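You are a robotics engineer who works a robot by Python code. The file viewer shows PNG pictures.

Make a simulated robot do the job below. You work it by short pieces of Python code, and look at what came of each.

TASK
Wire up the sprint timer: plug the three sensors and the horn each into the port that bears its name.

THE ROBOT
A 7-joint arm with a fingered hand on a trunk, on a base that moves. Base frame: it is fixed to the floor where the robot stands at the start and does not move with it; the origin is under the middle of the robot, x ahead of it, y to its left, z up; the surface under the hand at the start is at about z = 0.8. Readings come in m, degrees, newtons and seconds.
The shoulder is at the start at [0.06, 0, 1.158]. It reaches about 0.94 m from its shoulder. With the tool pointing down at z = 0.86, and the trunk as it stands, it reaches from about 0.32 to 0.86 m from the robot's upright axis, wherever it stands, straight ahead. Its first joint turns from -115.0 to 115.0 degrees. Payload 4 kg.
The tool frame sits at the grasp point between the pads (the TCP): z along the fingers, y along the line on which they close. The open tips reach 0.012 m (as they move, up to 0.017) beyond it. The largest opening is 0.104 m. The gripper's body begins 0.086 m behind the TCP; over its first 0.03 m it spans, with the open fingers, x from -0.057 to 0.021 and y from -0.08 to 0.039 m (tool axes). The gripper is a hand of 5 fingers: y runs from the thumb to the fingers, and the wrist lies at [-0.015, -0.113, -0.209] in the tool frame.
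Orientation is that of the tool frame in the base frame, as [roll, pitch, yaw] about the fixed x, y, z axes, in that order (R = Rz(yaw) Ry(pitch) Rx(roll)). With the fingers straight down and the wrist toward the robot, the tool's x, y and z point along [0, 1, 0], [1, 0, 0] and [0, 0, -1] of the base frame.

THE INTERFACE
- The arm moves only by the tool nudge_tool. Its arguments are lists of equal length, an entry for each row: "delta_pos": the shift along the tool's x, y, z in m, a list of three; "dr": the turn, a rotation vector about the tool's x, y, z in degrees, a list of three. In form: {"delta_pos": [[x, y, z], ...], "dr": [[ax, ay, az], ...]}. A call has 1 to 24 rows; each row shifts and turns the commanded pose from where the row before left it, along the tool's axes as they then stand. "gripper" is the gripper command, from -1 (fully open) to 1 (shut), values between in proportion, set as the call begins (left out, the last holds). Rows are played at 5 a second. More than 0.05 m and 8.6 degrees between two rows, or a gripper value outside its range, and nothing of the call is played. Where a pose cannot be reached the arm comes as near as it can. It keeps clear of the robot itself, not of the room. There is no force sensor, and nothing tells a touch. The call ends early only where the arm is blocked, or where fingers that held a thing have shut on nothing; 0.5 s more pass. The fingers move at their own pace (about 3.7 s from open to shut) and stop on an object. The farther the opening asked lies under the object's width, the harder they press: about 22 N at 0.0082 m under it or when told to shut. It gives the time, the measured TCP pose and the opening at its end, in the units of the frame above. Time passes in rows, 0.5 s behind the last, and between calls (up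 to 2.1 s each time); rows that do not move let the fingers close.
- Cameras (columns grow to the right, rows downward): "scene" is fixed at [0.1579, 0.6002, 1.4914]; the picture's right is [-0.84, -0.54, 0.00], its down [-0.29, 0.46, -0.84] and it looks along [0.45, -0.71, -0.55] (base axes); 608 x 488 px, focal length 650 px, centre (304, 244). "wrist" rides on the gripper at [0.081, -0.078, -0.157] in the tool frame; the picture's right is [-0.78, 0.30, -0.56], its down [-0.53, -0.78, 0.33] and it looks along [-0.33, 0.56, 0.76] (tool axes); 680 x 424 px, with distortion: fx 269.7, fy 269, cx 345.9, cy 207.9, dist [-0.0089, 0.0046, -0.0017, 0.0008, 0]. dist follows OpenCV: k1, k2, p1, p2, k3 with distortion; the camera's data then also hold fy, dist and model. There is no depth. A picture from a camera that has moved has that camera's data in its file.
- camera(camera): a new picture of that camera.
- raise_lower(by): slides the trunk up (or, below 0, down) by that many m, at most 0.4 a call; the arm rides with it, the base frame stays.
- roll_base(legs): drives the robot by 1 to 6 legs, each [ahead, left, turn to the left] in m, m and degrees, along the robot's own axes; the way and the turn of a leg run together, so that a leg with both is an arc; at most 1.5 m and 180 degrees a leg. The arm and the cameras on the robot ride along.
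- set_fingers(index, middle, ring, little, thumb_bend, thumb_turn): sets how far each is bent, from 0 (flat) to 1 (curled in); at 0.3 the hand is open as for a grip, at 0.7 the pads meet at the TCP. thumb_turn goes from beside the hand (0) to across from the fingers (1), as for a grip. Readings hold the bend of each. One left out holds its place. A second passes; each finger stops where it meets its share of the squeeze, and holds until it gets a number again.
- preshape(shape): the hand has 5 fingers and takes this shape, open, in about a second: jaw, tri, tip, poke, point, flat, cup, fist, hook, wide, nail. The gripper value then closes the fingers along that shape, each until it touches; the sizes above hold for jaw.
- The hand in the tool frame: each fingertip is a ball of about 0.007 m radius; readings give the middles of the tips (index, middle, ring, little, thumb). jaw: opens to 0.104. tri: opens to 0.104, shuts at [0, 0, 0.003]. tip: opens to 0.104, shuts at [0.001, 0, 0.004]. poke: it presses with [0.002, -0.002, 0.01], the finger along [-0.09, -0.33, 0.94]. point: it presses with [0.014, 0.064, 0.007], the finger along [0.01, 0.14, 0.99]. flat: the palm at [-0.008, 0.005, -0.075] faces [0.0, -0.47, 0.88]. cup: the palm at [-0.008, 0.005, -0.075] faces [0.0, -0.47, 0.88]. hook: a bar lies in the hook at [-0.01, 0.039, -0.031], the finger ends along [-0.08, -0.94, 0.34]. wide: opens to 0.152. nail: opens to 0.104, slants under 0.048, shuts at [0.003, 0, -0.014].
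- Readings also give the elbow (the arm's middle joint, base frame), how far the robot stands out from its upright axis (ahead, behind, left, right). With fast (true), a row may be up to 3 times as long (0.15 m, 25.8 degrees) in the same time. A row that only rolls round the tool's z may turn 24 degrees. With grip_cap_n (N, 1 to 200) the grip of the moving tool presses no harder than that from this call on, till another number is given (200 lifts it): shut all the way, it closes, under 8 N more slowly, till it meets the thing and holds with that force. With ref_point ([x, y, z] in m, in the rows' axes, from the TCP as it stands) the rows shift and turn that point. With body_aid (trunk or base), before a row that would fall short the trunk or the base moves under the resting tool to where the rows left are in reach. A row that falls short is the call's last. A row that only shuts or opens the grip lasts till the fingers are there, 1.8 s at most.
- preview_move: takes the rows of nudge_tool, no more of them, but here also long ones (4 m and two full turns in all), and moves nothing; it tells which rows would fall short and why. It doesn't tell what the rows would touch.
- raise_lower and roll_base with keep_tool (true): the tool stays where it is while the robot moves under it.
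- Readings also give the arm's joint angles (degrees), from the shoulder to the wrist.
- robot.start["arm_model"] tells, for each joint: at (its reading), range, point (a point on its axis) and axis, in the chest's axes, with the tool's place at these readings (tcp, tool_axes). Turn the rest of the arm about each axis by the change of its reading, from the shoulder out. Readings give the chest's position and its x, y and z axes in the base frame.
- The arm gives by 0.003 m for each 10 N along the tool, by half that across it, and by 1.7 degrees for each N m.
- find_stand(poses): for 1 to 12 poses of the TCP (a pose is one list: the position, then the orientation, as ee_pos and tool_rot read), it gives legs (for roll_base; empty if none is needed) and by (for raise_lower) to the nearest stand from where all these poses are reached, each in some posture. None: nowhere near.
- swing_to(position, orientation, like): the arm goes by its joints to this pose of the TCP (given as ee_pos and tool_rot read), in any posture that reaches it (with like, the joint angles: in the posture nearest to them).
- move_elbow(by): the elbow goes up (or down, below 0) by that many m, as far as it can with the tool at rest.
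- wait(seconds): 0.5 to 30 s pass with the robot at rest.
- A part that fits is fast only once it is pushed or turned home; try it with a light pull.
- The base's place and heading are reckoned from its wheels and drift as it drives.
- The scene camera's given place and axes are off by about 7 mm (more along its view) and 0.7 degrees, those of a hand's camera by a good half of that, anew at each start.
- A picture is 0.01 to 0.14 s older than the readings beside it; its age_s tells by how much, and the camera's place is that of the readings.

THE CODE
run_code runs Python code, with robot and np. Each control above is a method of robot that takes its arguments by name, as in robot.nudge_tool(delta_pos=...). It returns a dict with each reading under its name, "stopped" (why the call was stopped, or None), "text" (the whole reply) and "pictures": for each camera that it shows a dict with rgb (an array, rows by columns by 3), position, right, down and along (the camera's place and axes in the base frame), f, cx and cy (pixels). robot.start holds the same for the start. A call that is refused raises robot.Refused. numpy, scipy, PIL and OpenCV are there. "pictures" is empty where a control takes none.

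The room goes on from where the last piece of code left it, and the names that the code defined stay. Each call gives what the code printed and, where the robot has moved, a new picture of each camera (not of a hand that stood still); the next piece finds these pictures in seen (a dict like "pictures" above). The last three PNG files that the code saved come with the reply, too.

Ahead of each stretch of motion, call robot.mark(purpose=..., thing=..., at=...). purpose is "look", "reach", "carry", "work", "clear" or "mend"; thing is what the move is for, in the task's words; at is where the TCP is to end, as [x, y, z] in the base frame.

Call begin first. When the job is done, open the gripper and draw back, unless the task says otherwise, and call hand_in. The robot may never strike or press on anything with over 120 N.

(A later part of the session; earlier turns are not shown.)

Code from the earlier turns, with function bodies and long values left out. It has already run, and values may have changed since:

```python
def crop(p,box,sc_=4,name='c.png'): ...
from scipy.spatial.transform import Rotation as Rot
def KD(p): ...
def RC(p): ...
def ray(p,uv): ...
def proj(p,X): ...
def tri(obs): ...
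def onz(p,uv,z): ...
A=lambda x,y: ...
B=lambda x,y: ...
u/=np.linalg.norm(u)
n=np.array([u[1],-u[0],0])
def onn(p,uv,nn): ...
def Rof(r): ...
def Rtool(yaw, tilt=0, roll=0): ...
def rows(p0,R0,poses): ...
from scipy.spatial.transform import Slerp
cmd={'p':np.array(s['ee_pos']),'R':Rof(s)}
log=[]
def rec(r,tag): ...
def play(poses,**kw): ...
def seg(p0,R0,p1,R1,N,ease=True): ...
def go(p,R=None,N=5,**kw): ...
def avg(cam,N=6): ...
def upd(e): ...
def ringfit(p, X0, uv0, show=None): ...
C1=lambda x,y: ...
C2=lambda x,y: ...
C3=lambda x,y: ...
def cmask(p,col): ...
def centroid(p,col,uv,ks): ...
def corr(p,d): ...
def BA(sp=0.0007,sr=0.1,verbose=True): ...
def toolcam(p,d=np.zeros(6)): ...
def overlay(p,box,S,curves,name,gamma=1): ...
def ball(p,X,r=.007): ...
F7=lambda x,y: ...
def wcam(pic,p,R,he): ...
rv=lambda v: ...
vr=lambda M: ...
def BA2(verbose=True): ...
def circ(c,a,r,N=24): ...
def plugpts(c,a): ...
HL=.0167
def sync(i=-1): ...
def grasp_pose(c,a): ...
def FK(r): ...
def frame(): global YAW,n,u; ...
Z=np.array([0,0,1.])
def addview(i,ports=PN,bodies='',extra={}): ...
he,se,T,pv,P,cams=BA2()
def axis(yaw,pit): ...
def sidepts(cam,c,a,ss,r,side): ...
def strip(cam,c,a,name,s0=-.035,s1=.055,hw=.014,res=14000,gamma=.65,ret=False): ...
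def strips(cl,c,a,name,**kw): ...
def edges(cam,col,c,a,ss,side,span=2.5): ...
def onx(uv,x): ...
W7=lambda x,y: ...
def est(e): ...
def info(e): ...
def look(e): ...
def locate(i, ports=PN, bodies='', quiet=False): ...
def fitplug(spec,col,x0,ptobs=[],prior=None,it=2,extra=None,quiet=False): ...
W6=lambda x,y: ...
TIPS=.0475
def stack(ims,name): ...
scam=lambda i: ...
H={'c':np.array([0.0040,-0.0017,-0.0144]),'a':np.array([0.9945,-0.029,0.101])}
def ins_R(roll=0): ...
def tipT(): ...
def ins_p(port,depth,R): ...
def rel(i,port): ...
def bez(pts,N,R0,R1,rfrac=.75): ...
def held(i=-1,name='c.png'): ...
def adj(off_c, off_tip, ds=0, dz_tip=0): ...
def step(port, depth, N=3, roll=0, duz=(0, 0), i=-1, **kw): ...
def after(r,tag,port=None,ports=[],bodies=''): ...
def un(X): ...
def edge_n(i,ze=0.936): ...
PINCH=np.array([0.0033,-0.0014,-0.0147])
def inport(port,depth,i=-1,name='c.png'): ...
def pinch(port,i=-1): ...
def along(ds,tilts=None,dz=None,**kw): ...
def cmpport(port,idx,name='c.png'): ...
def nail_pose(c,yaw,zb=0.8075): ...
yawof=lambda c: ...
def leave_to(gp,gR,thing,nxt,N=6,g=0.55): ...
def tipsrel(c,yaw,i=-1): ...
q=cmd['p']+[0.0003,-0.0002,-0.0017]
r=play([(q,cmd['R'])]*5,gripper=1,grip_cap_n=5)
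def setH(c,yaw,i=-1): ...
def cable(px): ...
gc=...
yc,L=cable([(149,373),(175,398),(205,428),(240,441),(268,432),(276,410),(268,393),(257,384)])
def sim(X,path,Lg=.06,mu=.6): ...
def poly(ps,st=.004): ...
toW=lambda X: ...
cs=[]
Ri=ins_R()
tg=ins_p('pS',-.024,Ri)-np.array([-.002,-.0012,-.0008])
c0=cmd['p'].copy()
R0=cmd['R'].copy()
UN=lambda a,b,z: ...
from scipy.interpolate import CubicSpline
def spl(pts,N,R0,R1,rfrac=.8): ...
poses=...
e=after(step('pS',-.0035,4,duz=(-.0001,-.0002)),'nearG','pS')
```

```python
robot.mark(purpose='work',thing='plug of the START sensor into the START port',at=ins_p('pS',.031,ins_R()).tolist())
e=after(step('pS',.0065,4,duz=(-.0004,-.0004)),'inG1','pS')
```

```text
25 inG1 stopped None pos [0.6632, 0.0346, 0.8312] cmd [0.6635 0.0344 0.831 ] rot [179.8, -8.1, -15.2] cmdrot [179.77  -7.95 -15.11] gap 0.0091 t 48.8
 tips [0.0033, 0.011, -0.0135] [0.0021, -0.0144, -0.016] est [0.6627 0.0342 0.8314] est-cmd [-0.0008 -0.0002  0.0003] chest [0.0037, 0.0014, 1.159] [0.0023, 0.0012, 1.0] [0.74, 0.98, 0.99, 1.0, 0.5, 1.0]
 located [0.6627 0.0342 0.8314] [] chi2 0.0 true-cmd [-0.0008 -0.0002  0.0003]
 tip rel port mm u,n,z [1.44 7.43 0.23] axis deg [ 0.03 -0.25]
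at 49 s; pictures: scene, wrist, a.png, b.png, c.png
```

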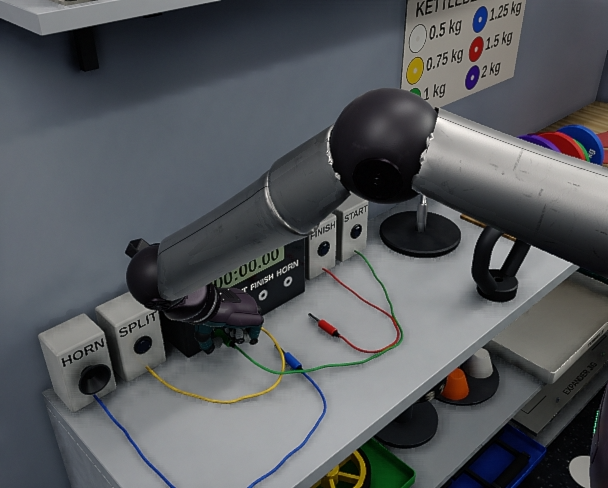

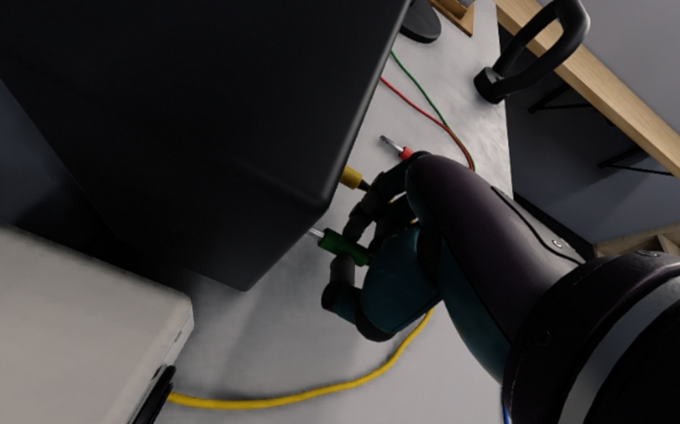

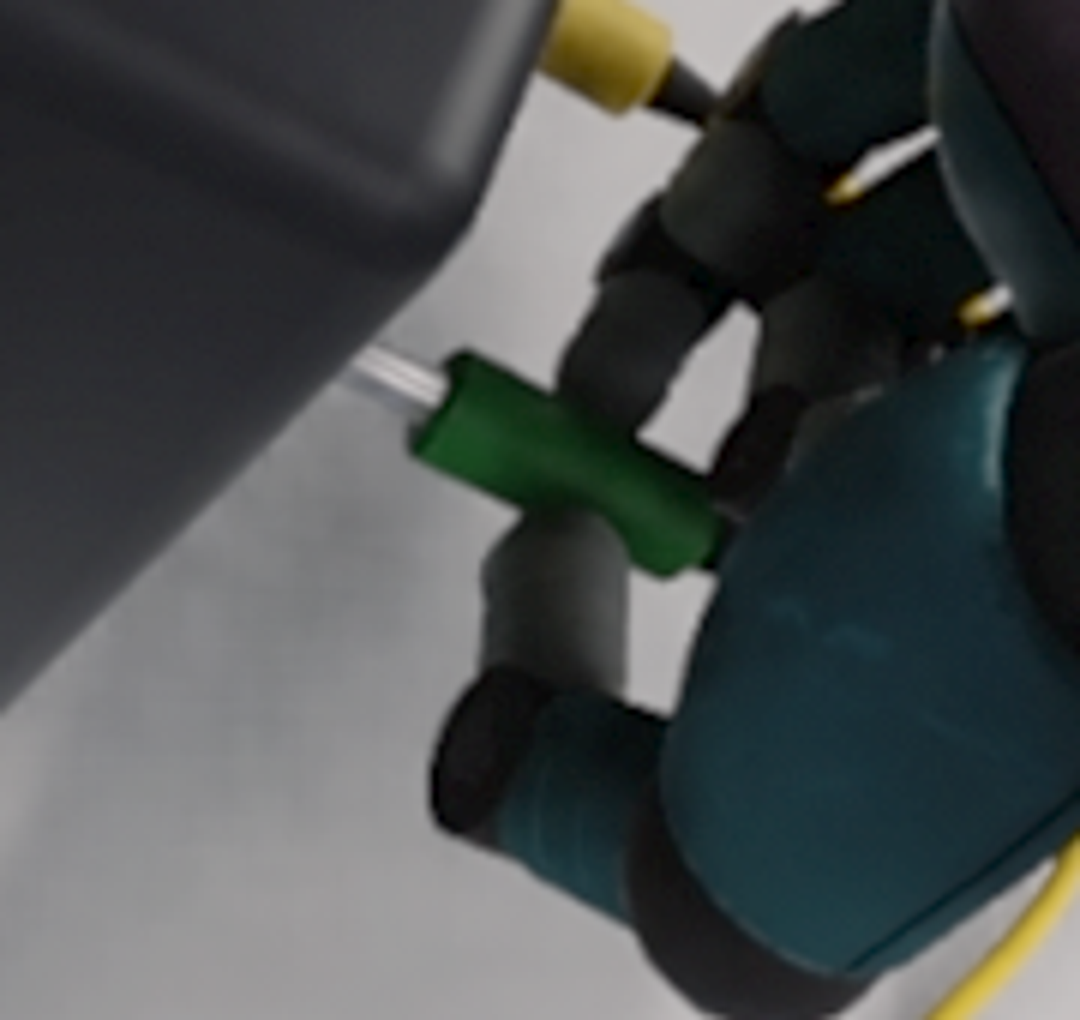

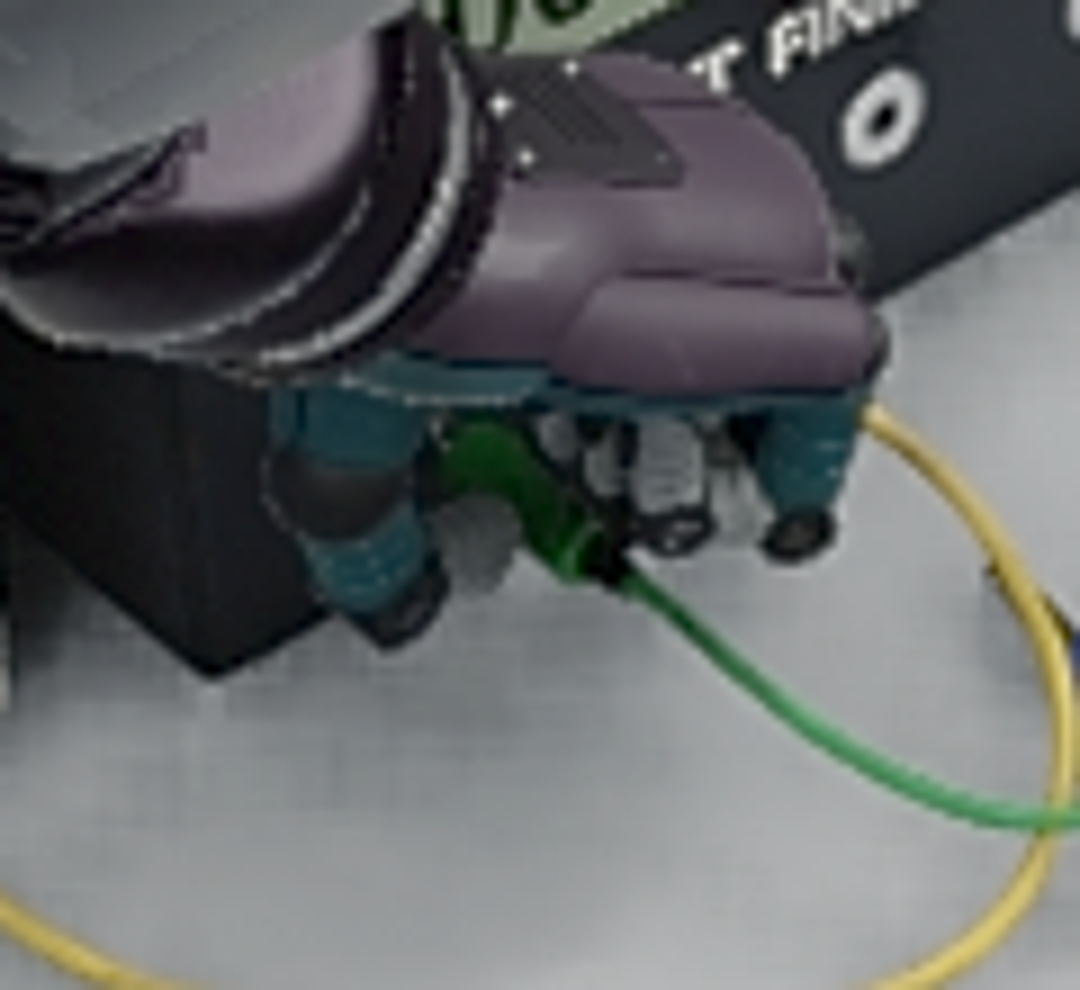

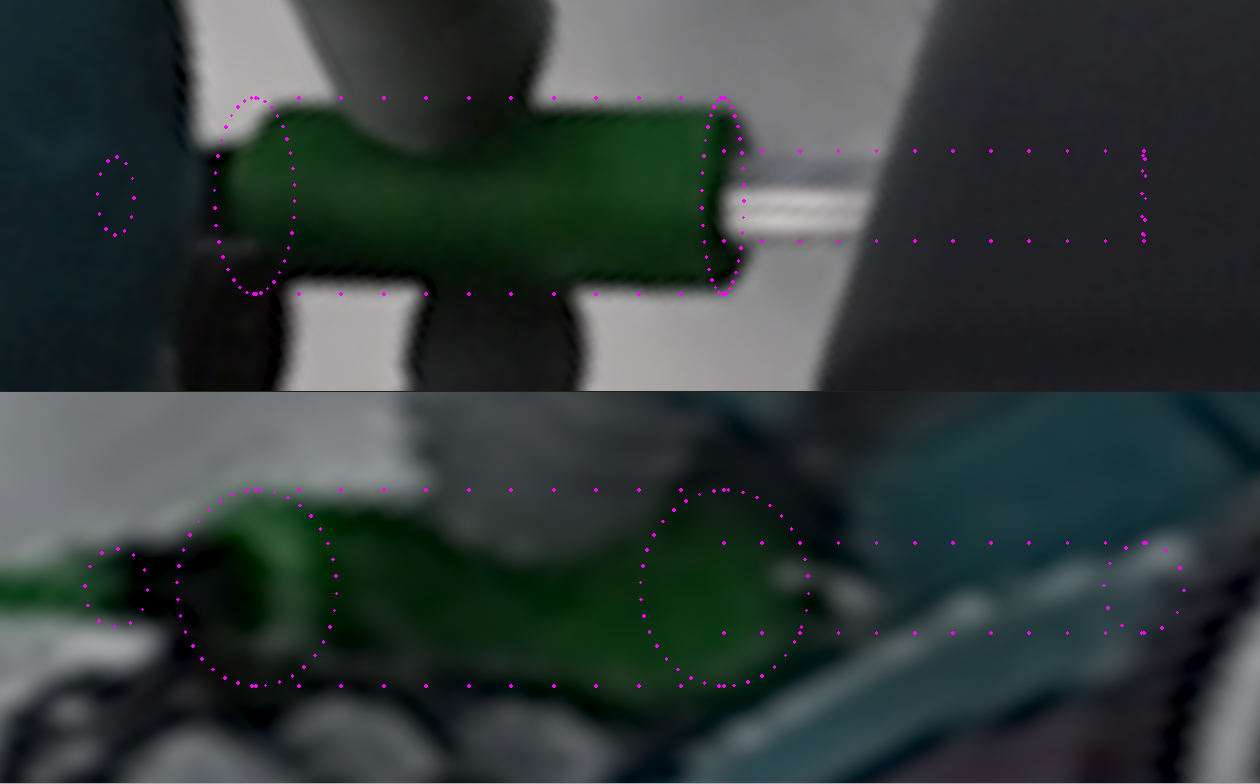

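```python
def along(ds,tilts=None,dz=None,du=None,**kw):
    p0=cmd['p'].copy();R0=cmd['R'].copy();c=p0+R0@PINCH;poses=[];z0=[0]*len(ds)
    for d,t,z,w in zip(ds,tilts or z0,dz or z0,du or z0):
        R=rv(-u*np.radians(t))@R0;poses.append((c+n*d+Z*z+u*w-R@PINCH,R))
    return play(poses,**kw)
def home(total,du=0,dz=0):
    ds=[0,0]+list(np.linspace(0,total,11)[1:]);k=np.minimum(1,np.arange(1,13)/4)
    return along(ds,du=list(k*du),dz=list(k*dz),gripper=1,grip_cap_n=20)
e=after(home(.0295,-.0007,-.0002),'homeG');dn=pinch('pS');inport('pS',TIPS-HL)
```

```text
26 homeG stopped None pos [0.6856, 0.0275, 0.83] cmd [0.692  0.0266 0.8308] rot [179.8, -8.1, -15.3] cmdrot [179.77  -7.95 -15.11] gap 0.0073 t 51.7
 tips [0.0046, 0.0095, -0.0144] [0.0011, -0.0127, -0.0161] est [0.6855 0.027  0.8303] est-cmd [-0.0065  0.0004 -0.0005] chest [0.0005, 0.0017, 1.159] [0.0011, 0.0016, 1.0] [0.75, 1.0, 1.0, 1.0, 0.5, 1.0]
 located [0.6855 0.027  0.8303] [] chi2 0.0 true-cmd [-0.0065  0.0004 -0.0005]
 pinch rel port [ -0.8 -18.2  -0.7]
at 52 s; pictures: scene, wrist, a.png, b.png, c.png
```

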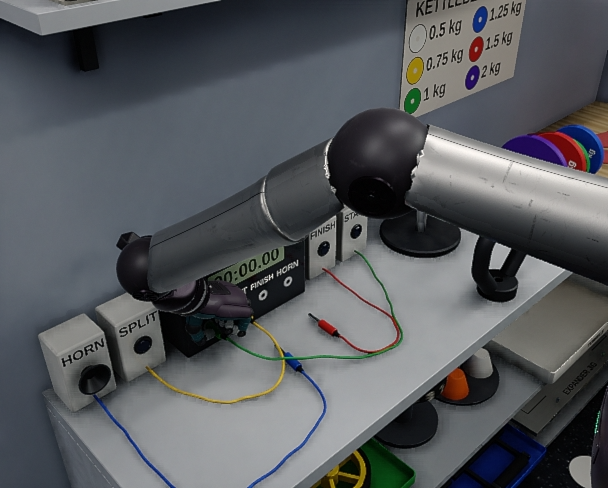

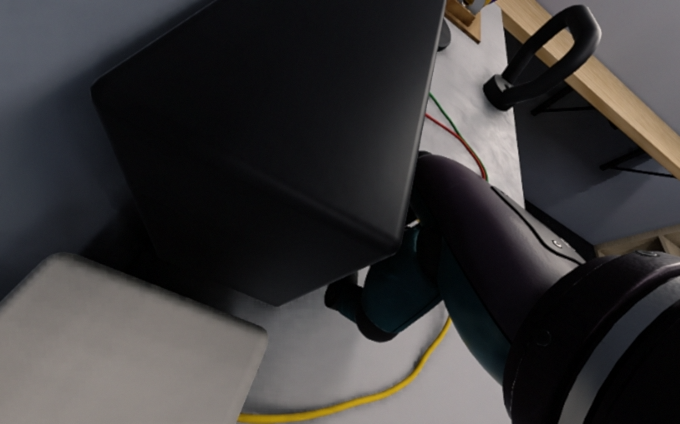

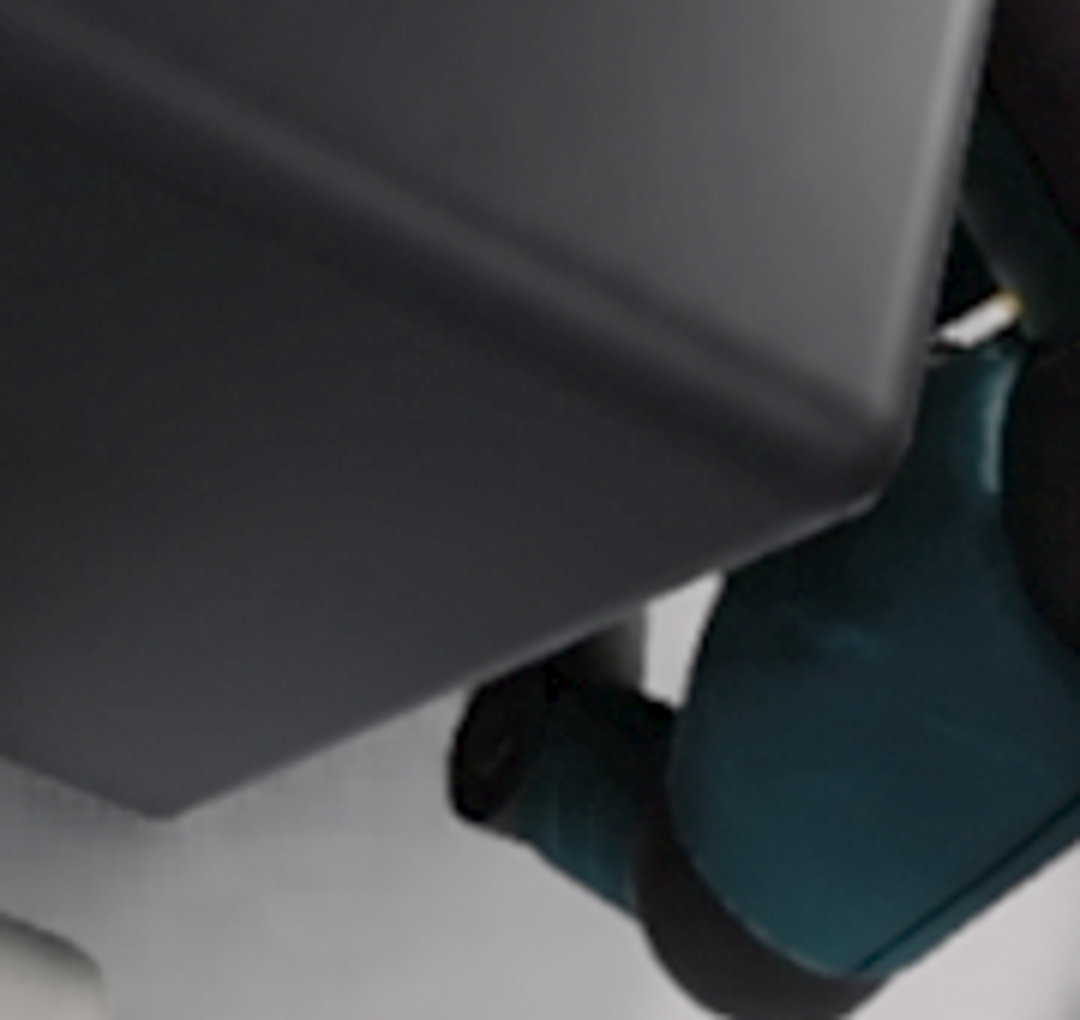

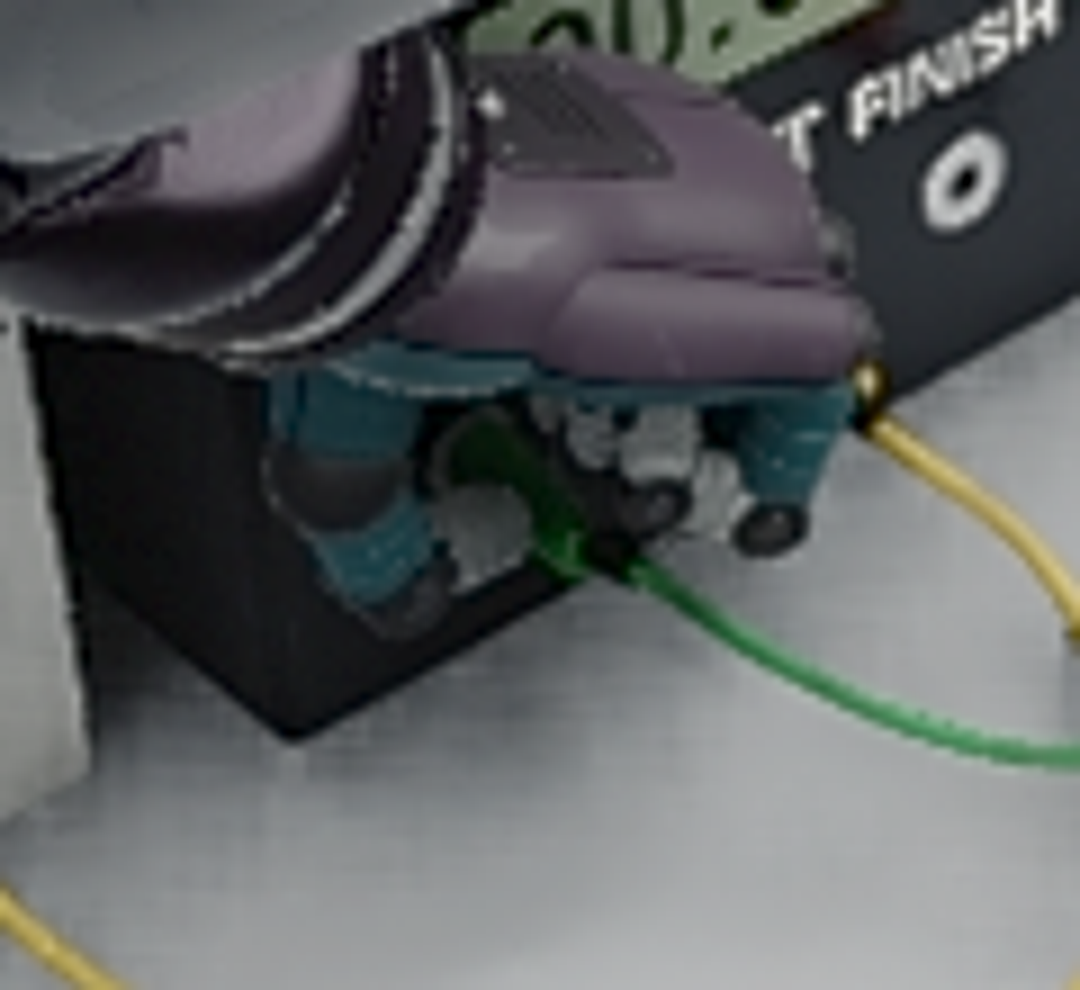

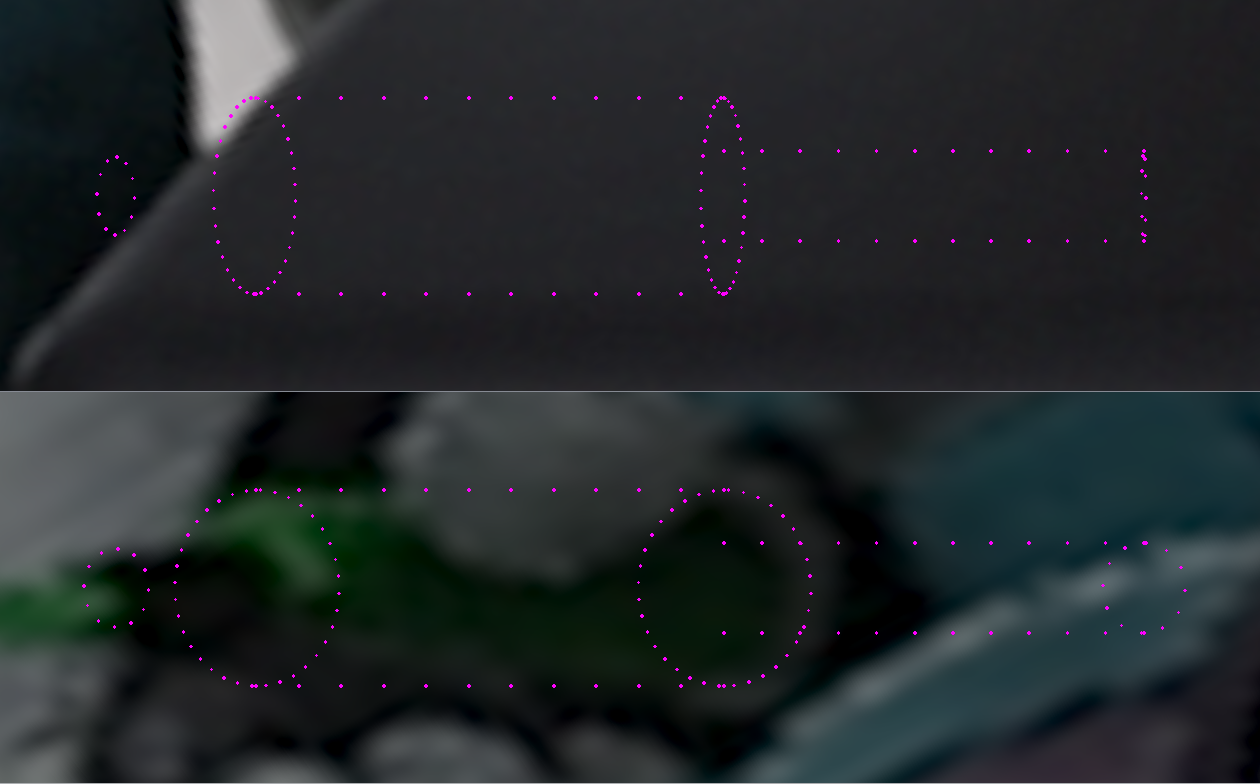

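```python
r=along([.0025,.0025,-.0015,-.0045]);print(r['ee_pos'],r['stopped'])
robot.mark(purpose='work',thing='light pull on the START plug',at=(cmd['p']-n*.005).tolist())
r=along([-.001,-.003,-.005],grip_cap_n=3)
e=after(r,'pullG');dn=pinch('pS');cmpport('pS',[-2,-1])
overlay(e['s'],(240,290,420,410),7,[],'a.png',.8)
```

```text
[0.6851, 0.0277, 0.8298] None
27 pullG stopped None pos [0.6823, 0.0283, 0.8316] cmd [0.6828 0.0289 0.8308] rot [180.0, -8.1, -15.1] cmdrot [179.77  -7.95 -15.11] gap 0.0079 t 54.1
 tips [0.0046, 0.0095, -0.0144] [0.0038, -0.0132, -0.0137] est [0.6826 0.0285 0.8317] est-cmd [-0.0001 -0.0004  0.0009] chest [0.0033, 0.0013, 1.1592] [0.0026, 0.0012, 1.0] [0.74, 1.0, 1.0, 1.0, 0.5, 1.0]
 located [0.6826 0.0285 0.8317] [] chi2 0.0 true-cmd [-0.0001 -0.0004  0.0009]
 pinch rel port [ -0.1 -21.3   0.8]
at 54 s; pictures: scene, wrist, b.png, c.png, a.png
```

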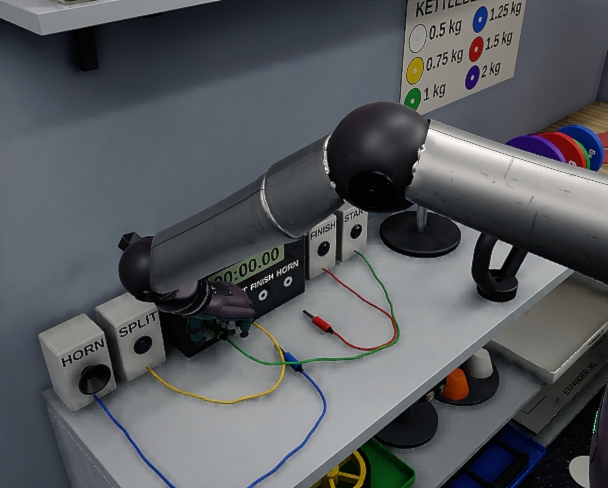

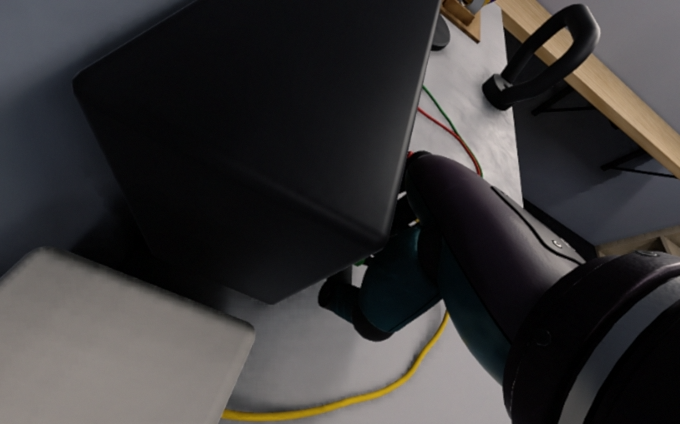

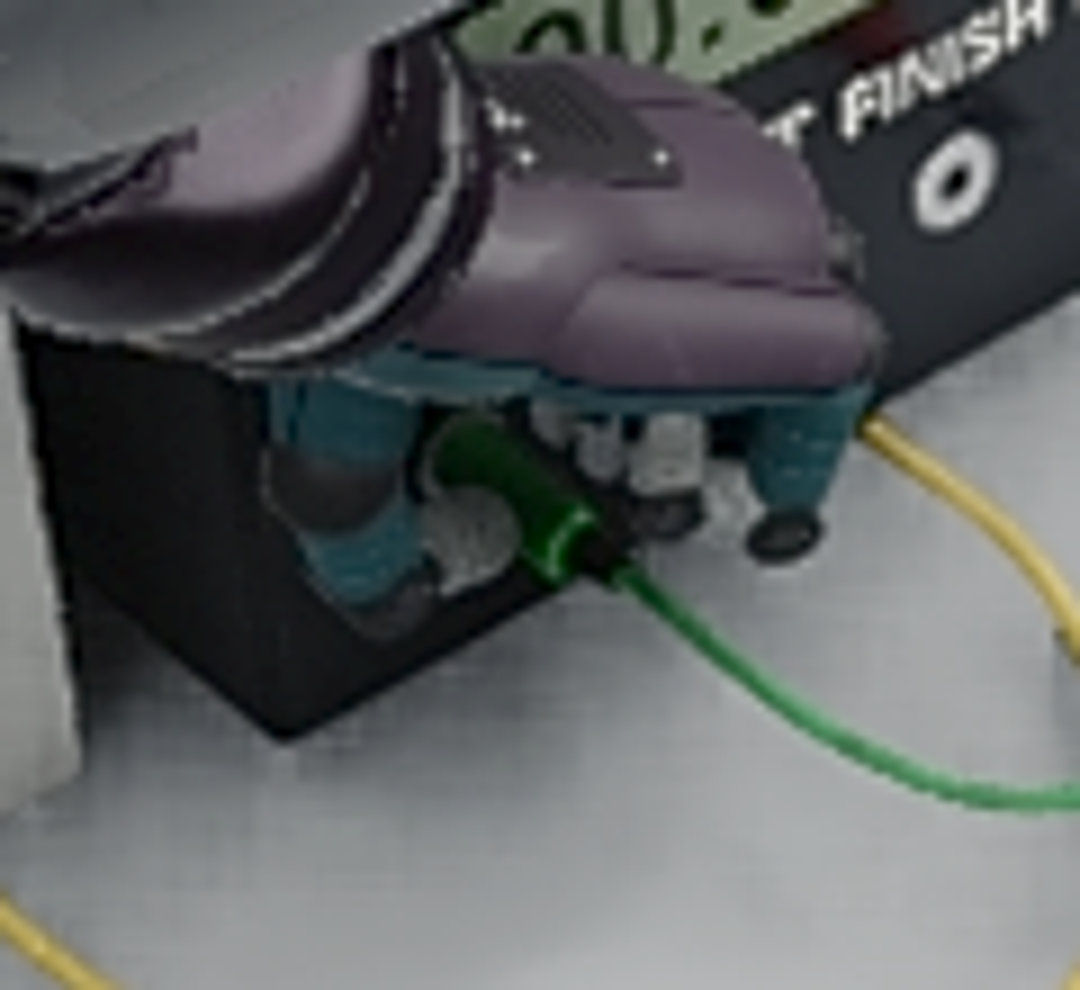

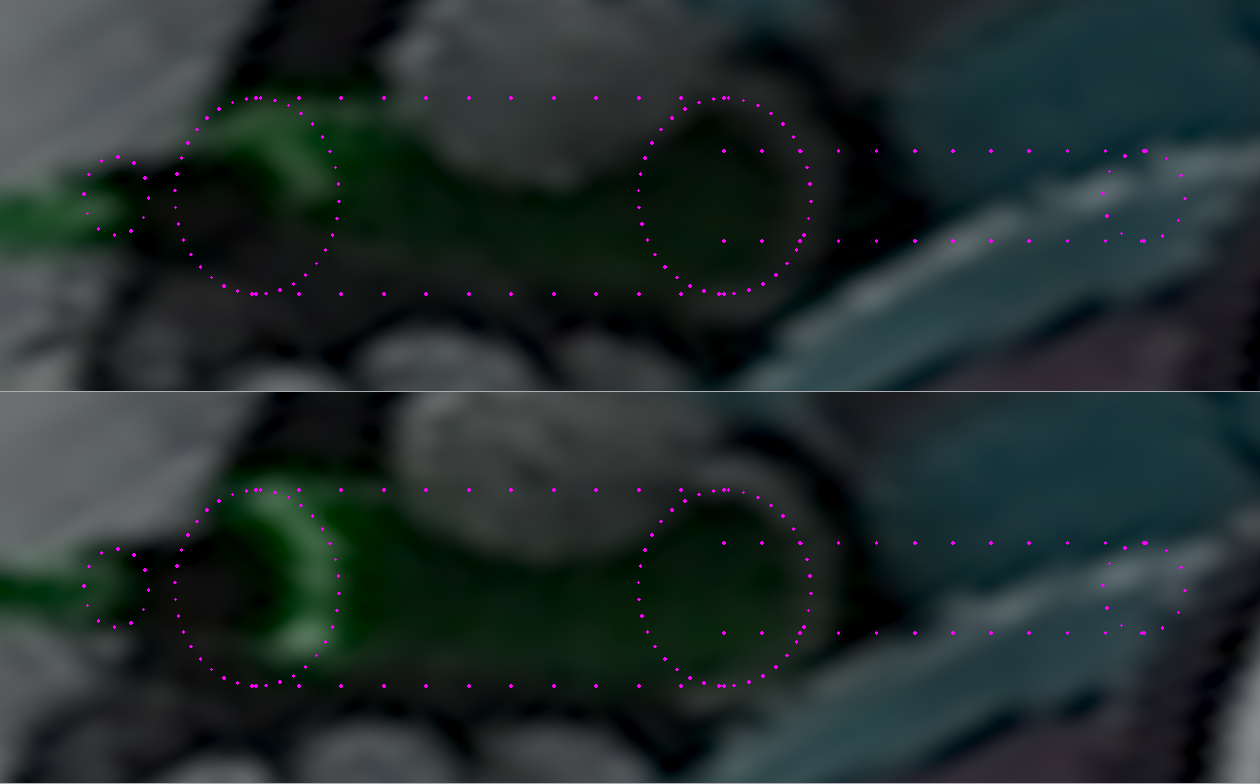

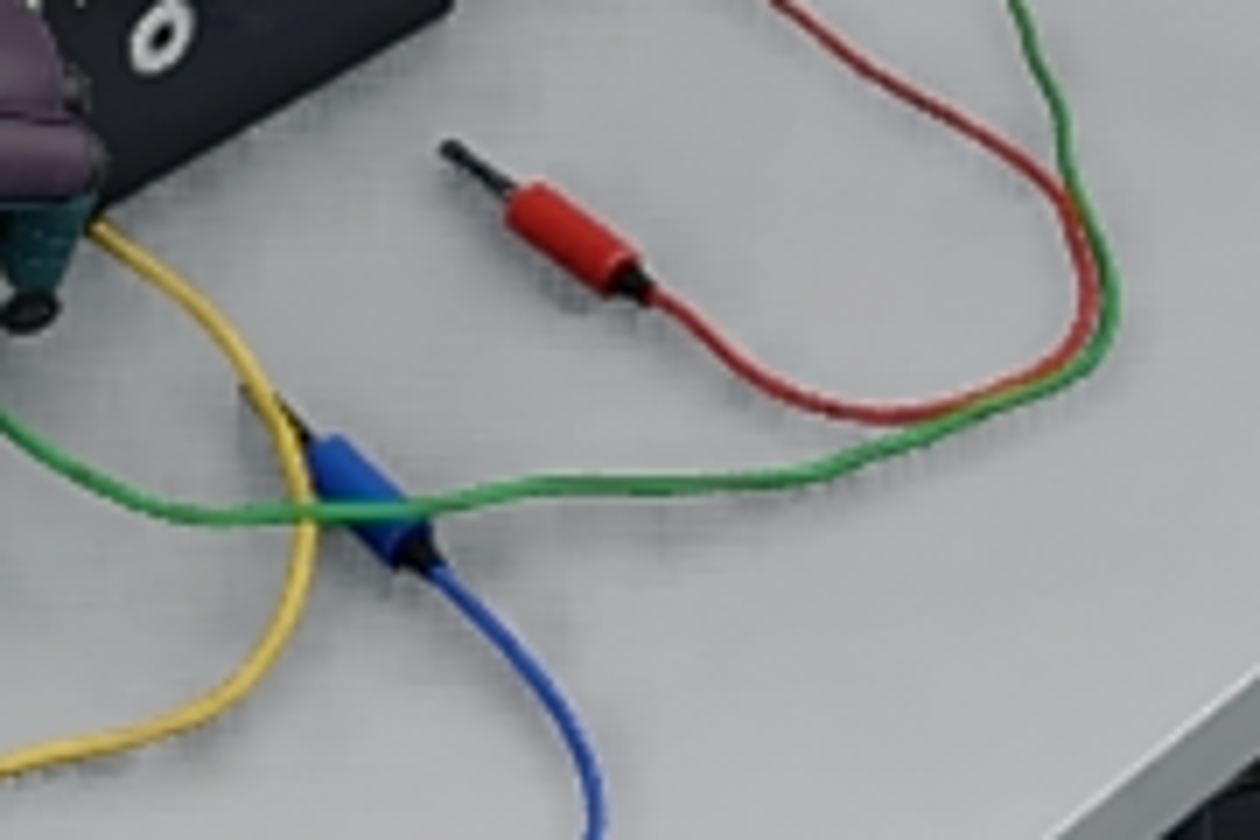

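```python
c=scam(27);S7=lambda x,y:(240+x/7-.5,290+y/7-.5)
rb=onz(c,centroid(c,'r',S7(572,238),9),.8075);rt=onz(c,S7(443,146),.8075);re_=onz(c,S7(648,294),.8075)
ryaw=np.degrees(np.arctan2(*(rt-re_)[[1,0]]));print(rb,un(rb),ryaw)
gp,gR=nail_pose(rb,ryaw)
r=leave_to(gp,gR,'plug of the START sensor','plug of the FINISH sensor',N=7)
e=after(r,'hoverR',None,['pF','pH']);i=len(log)-1
stack([strip(cams[i],rb,axis(ryaw,0),None,ret=True),strip(cams[i],P['bbody'],axis(yawof('b'),0),None,ret=True),strip(scam(i),P['pS']-n*HL,n,None,ret=True)],'c.png')
```

```text
[ 0.5827 -0.1095  0.8075] [-0.1596 -0.086   0.8075] -16.850542048783748
28 hoverR stopped None pos [0.577, -0.1127, 0.82] cmd [ 0.5783 -0.1092  0.8205] rot [179.8, -8.2, -16.8] cmdrot [180.    -8.   -16.85] gap 0.0231 t 58.2
 tips [0.0022, 0.0196, -0.0129] [0.0029, -0.0202, -0.0146] est [ 0.576  -0.1124  0.8201] est-cmd [-0.0023 -0.0032 -0.0004] chest [0.0021, 0.0016, 1.1591] [0.002, 0.0007, 1.0] [0.71, 0.93, 0.95, 0.96, 0.5, 1.0]
 located [ 0.5761 -0.1123  0.8204] ['pF', 'pH'] chi2 0.8 true-cmd [-0.0022 -0.0031 -0.0001]
at 58 s; pictures: scene, wrist, a.png, b.png, c.png
```

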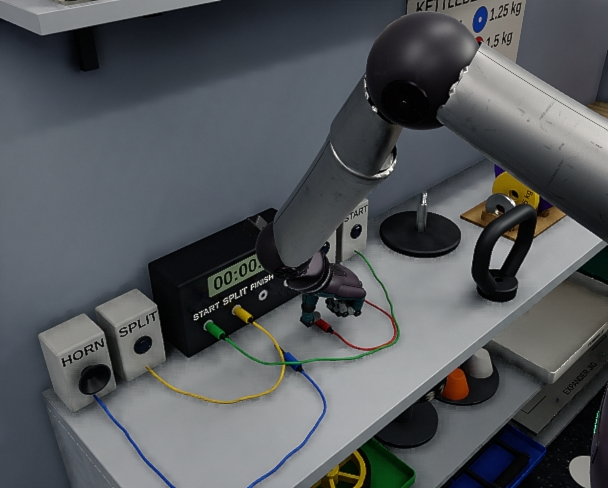

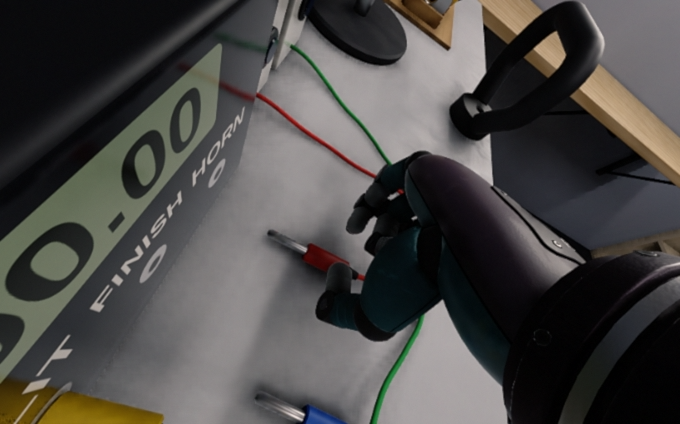

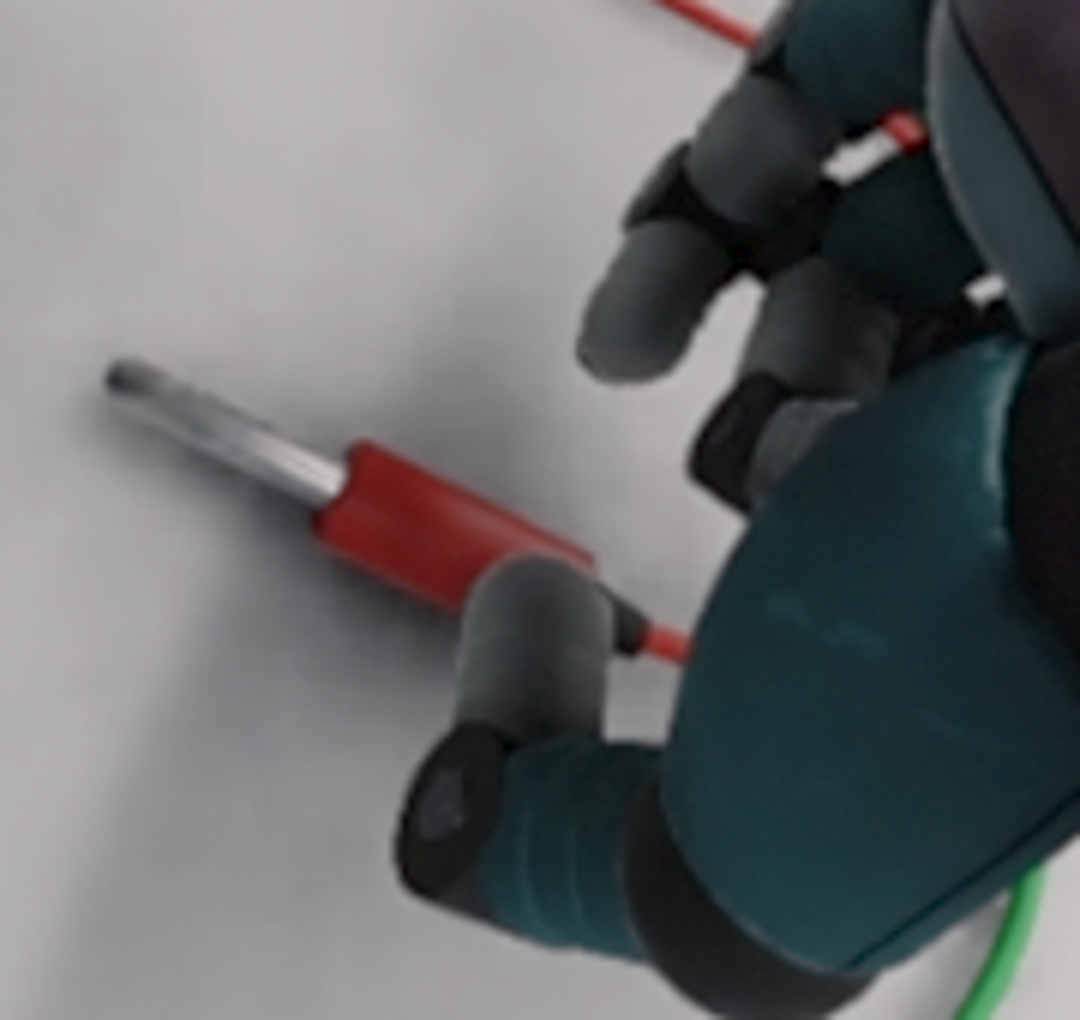

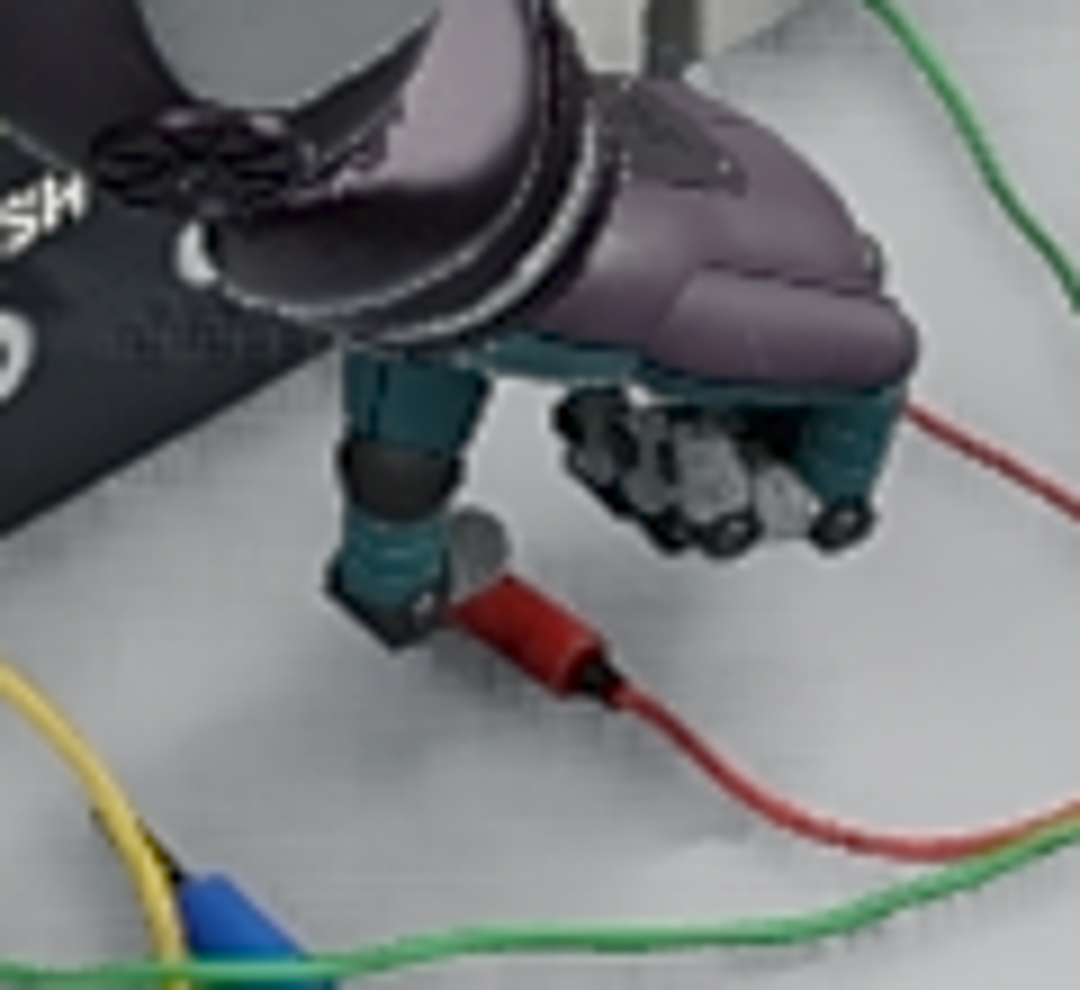

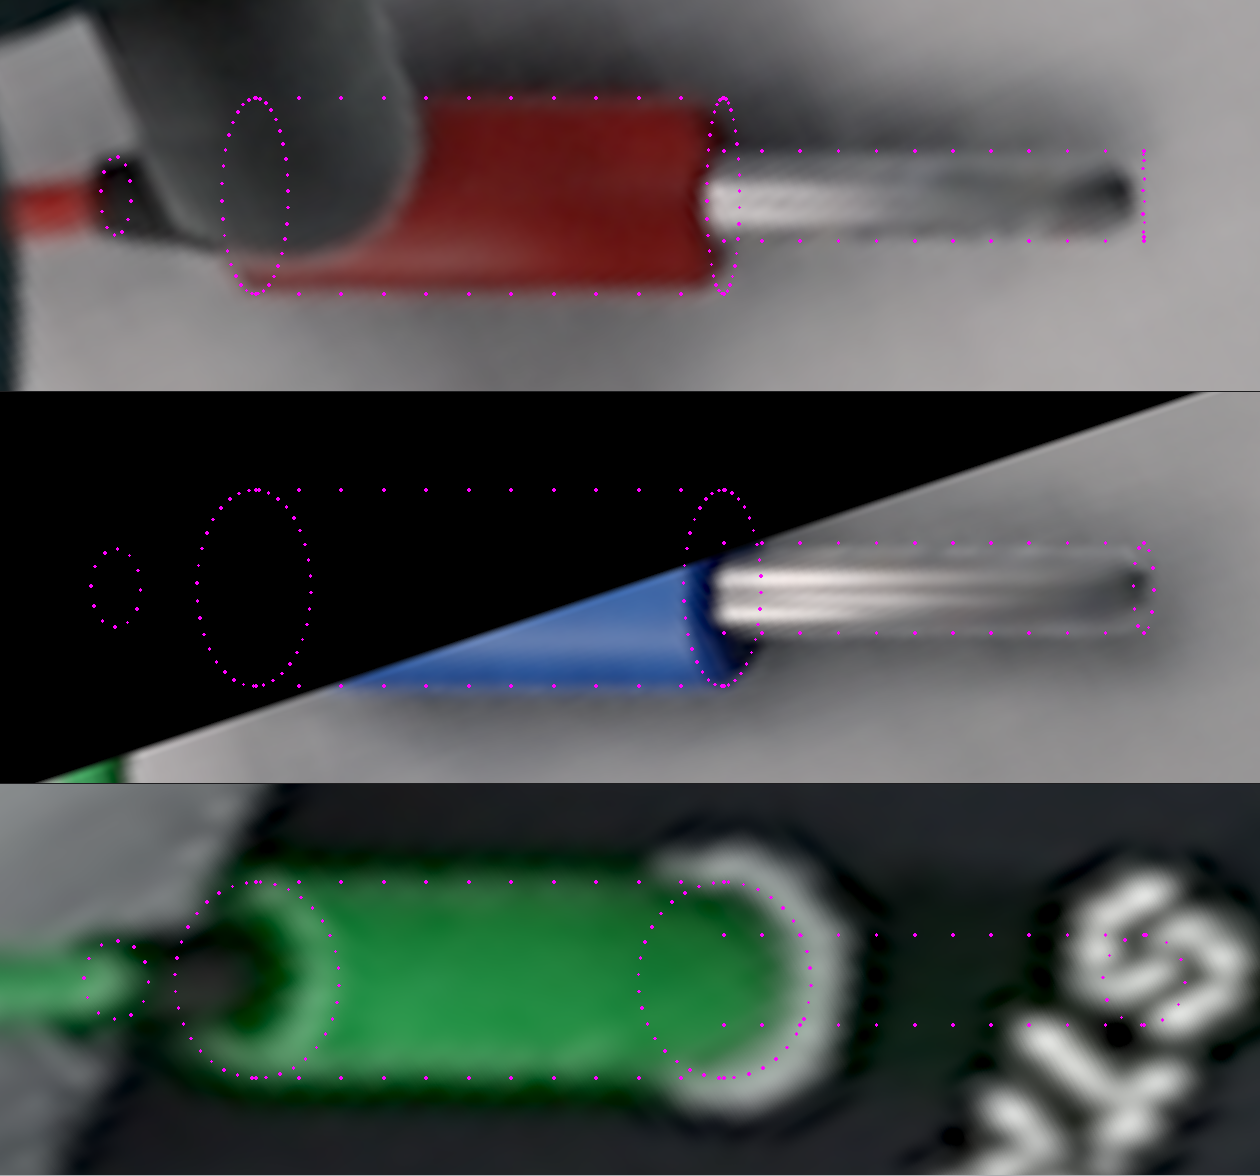

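```python
rb=rb-axis(ryaw,0)*.0016;ryaw+=.2
gp,gR=nail_pose(rb,ryaw);print('cam then',un(cams[9]['position']),'cam now',un(gp+gR@toolcam(log[0]['w'],he)['position']))
off=np.array([-0.0016,-0.0024,0.0001]);gq=gp-off
r=play([(gq+Z*h,gR) for h in (.019,.010,.004,0.0005)]);e=after(r,'atR',None,['pF','pH']);tipsrel(rb,ryaw)
```

```text
cam then [ 0.0464 -0.031   0.9584] cam now [-0.0824 -0.0324  0.9603]
29 atR stopped None pos [0.5783, -0.1073, 0.7929] cmd [ 0.5784 -0.1063  0.7929] rot [179.9, -8.3, -16.8] cmdrot [180.    -8.   -16.65] gap 0.0235 t 59.8
 tips [0.0021, 0.0188, -0.0136] [0.0029, -0.0202, -0.0146] est [ 0.5782 -0.1076  0.7929] est-cmd [-0.0002 -0.0013 -0.    ] chest [0.002, 0.0018, 1.1592] [0.0019, 0.0008, 1.0] [0.71, 0.93, 0.95, 0.96, 0.5, 1.0]
 located [ 0.578  -0.1076  0.7931] ['pF', 'pH'] chi2 0.9 true-cmd [-0.0004 -0.0012  0.0002]
  finger 0 along,left mm -3.3 -18.3 z 0.8068
  finger 4 along,left mm -2.6 20.7 z 0.8079
at 60 s; pictures: scene, wrist, a.png, b.png
```

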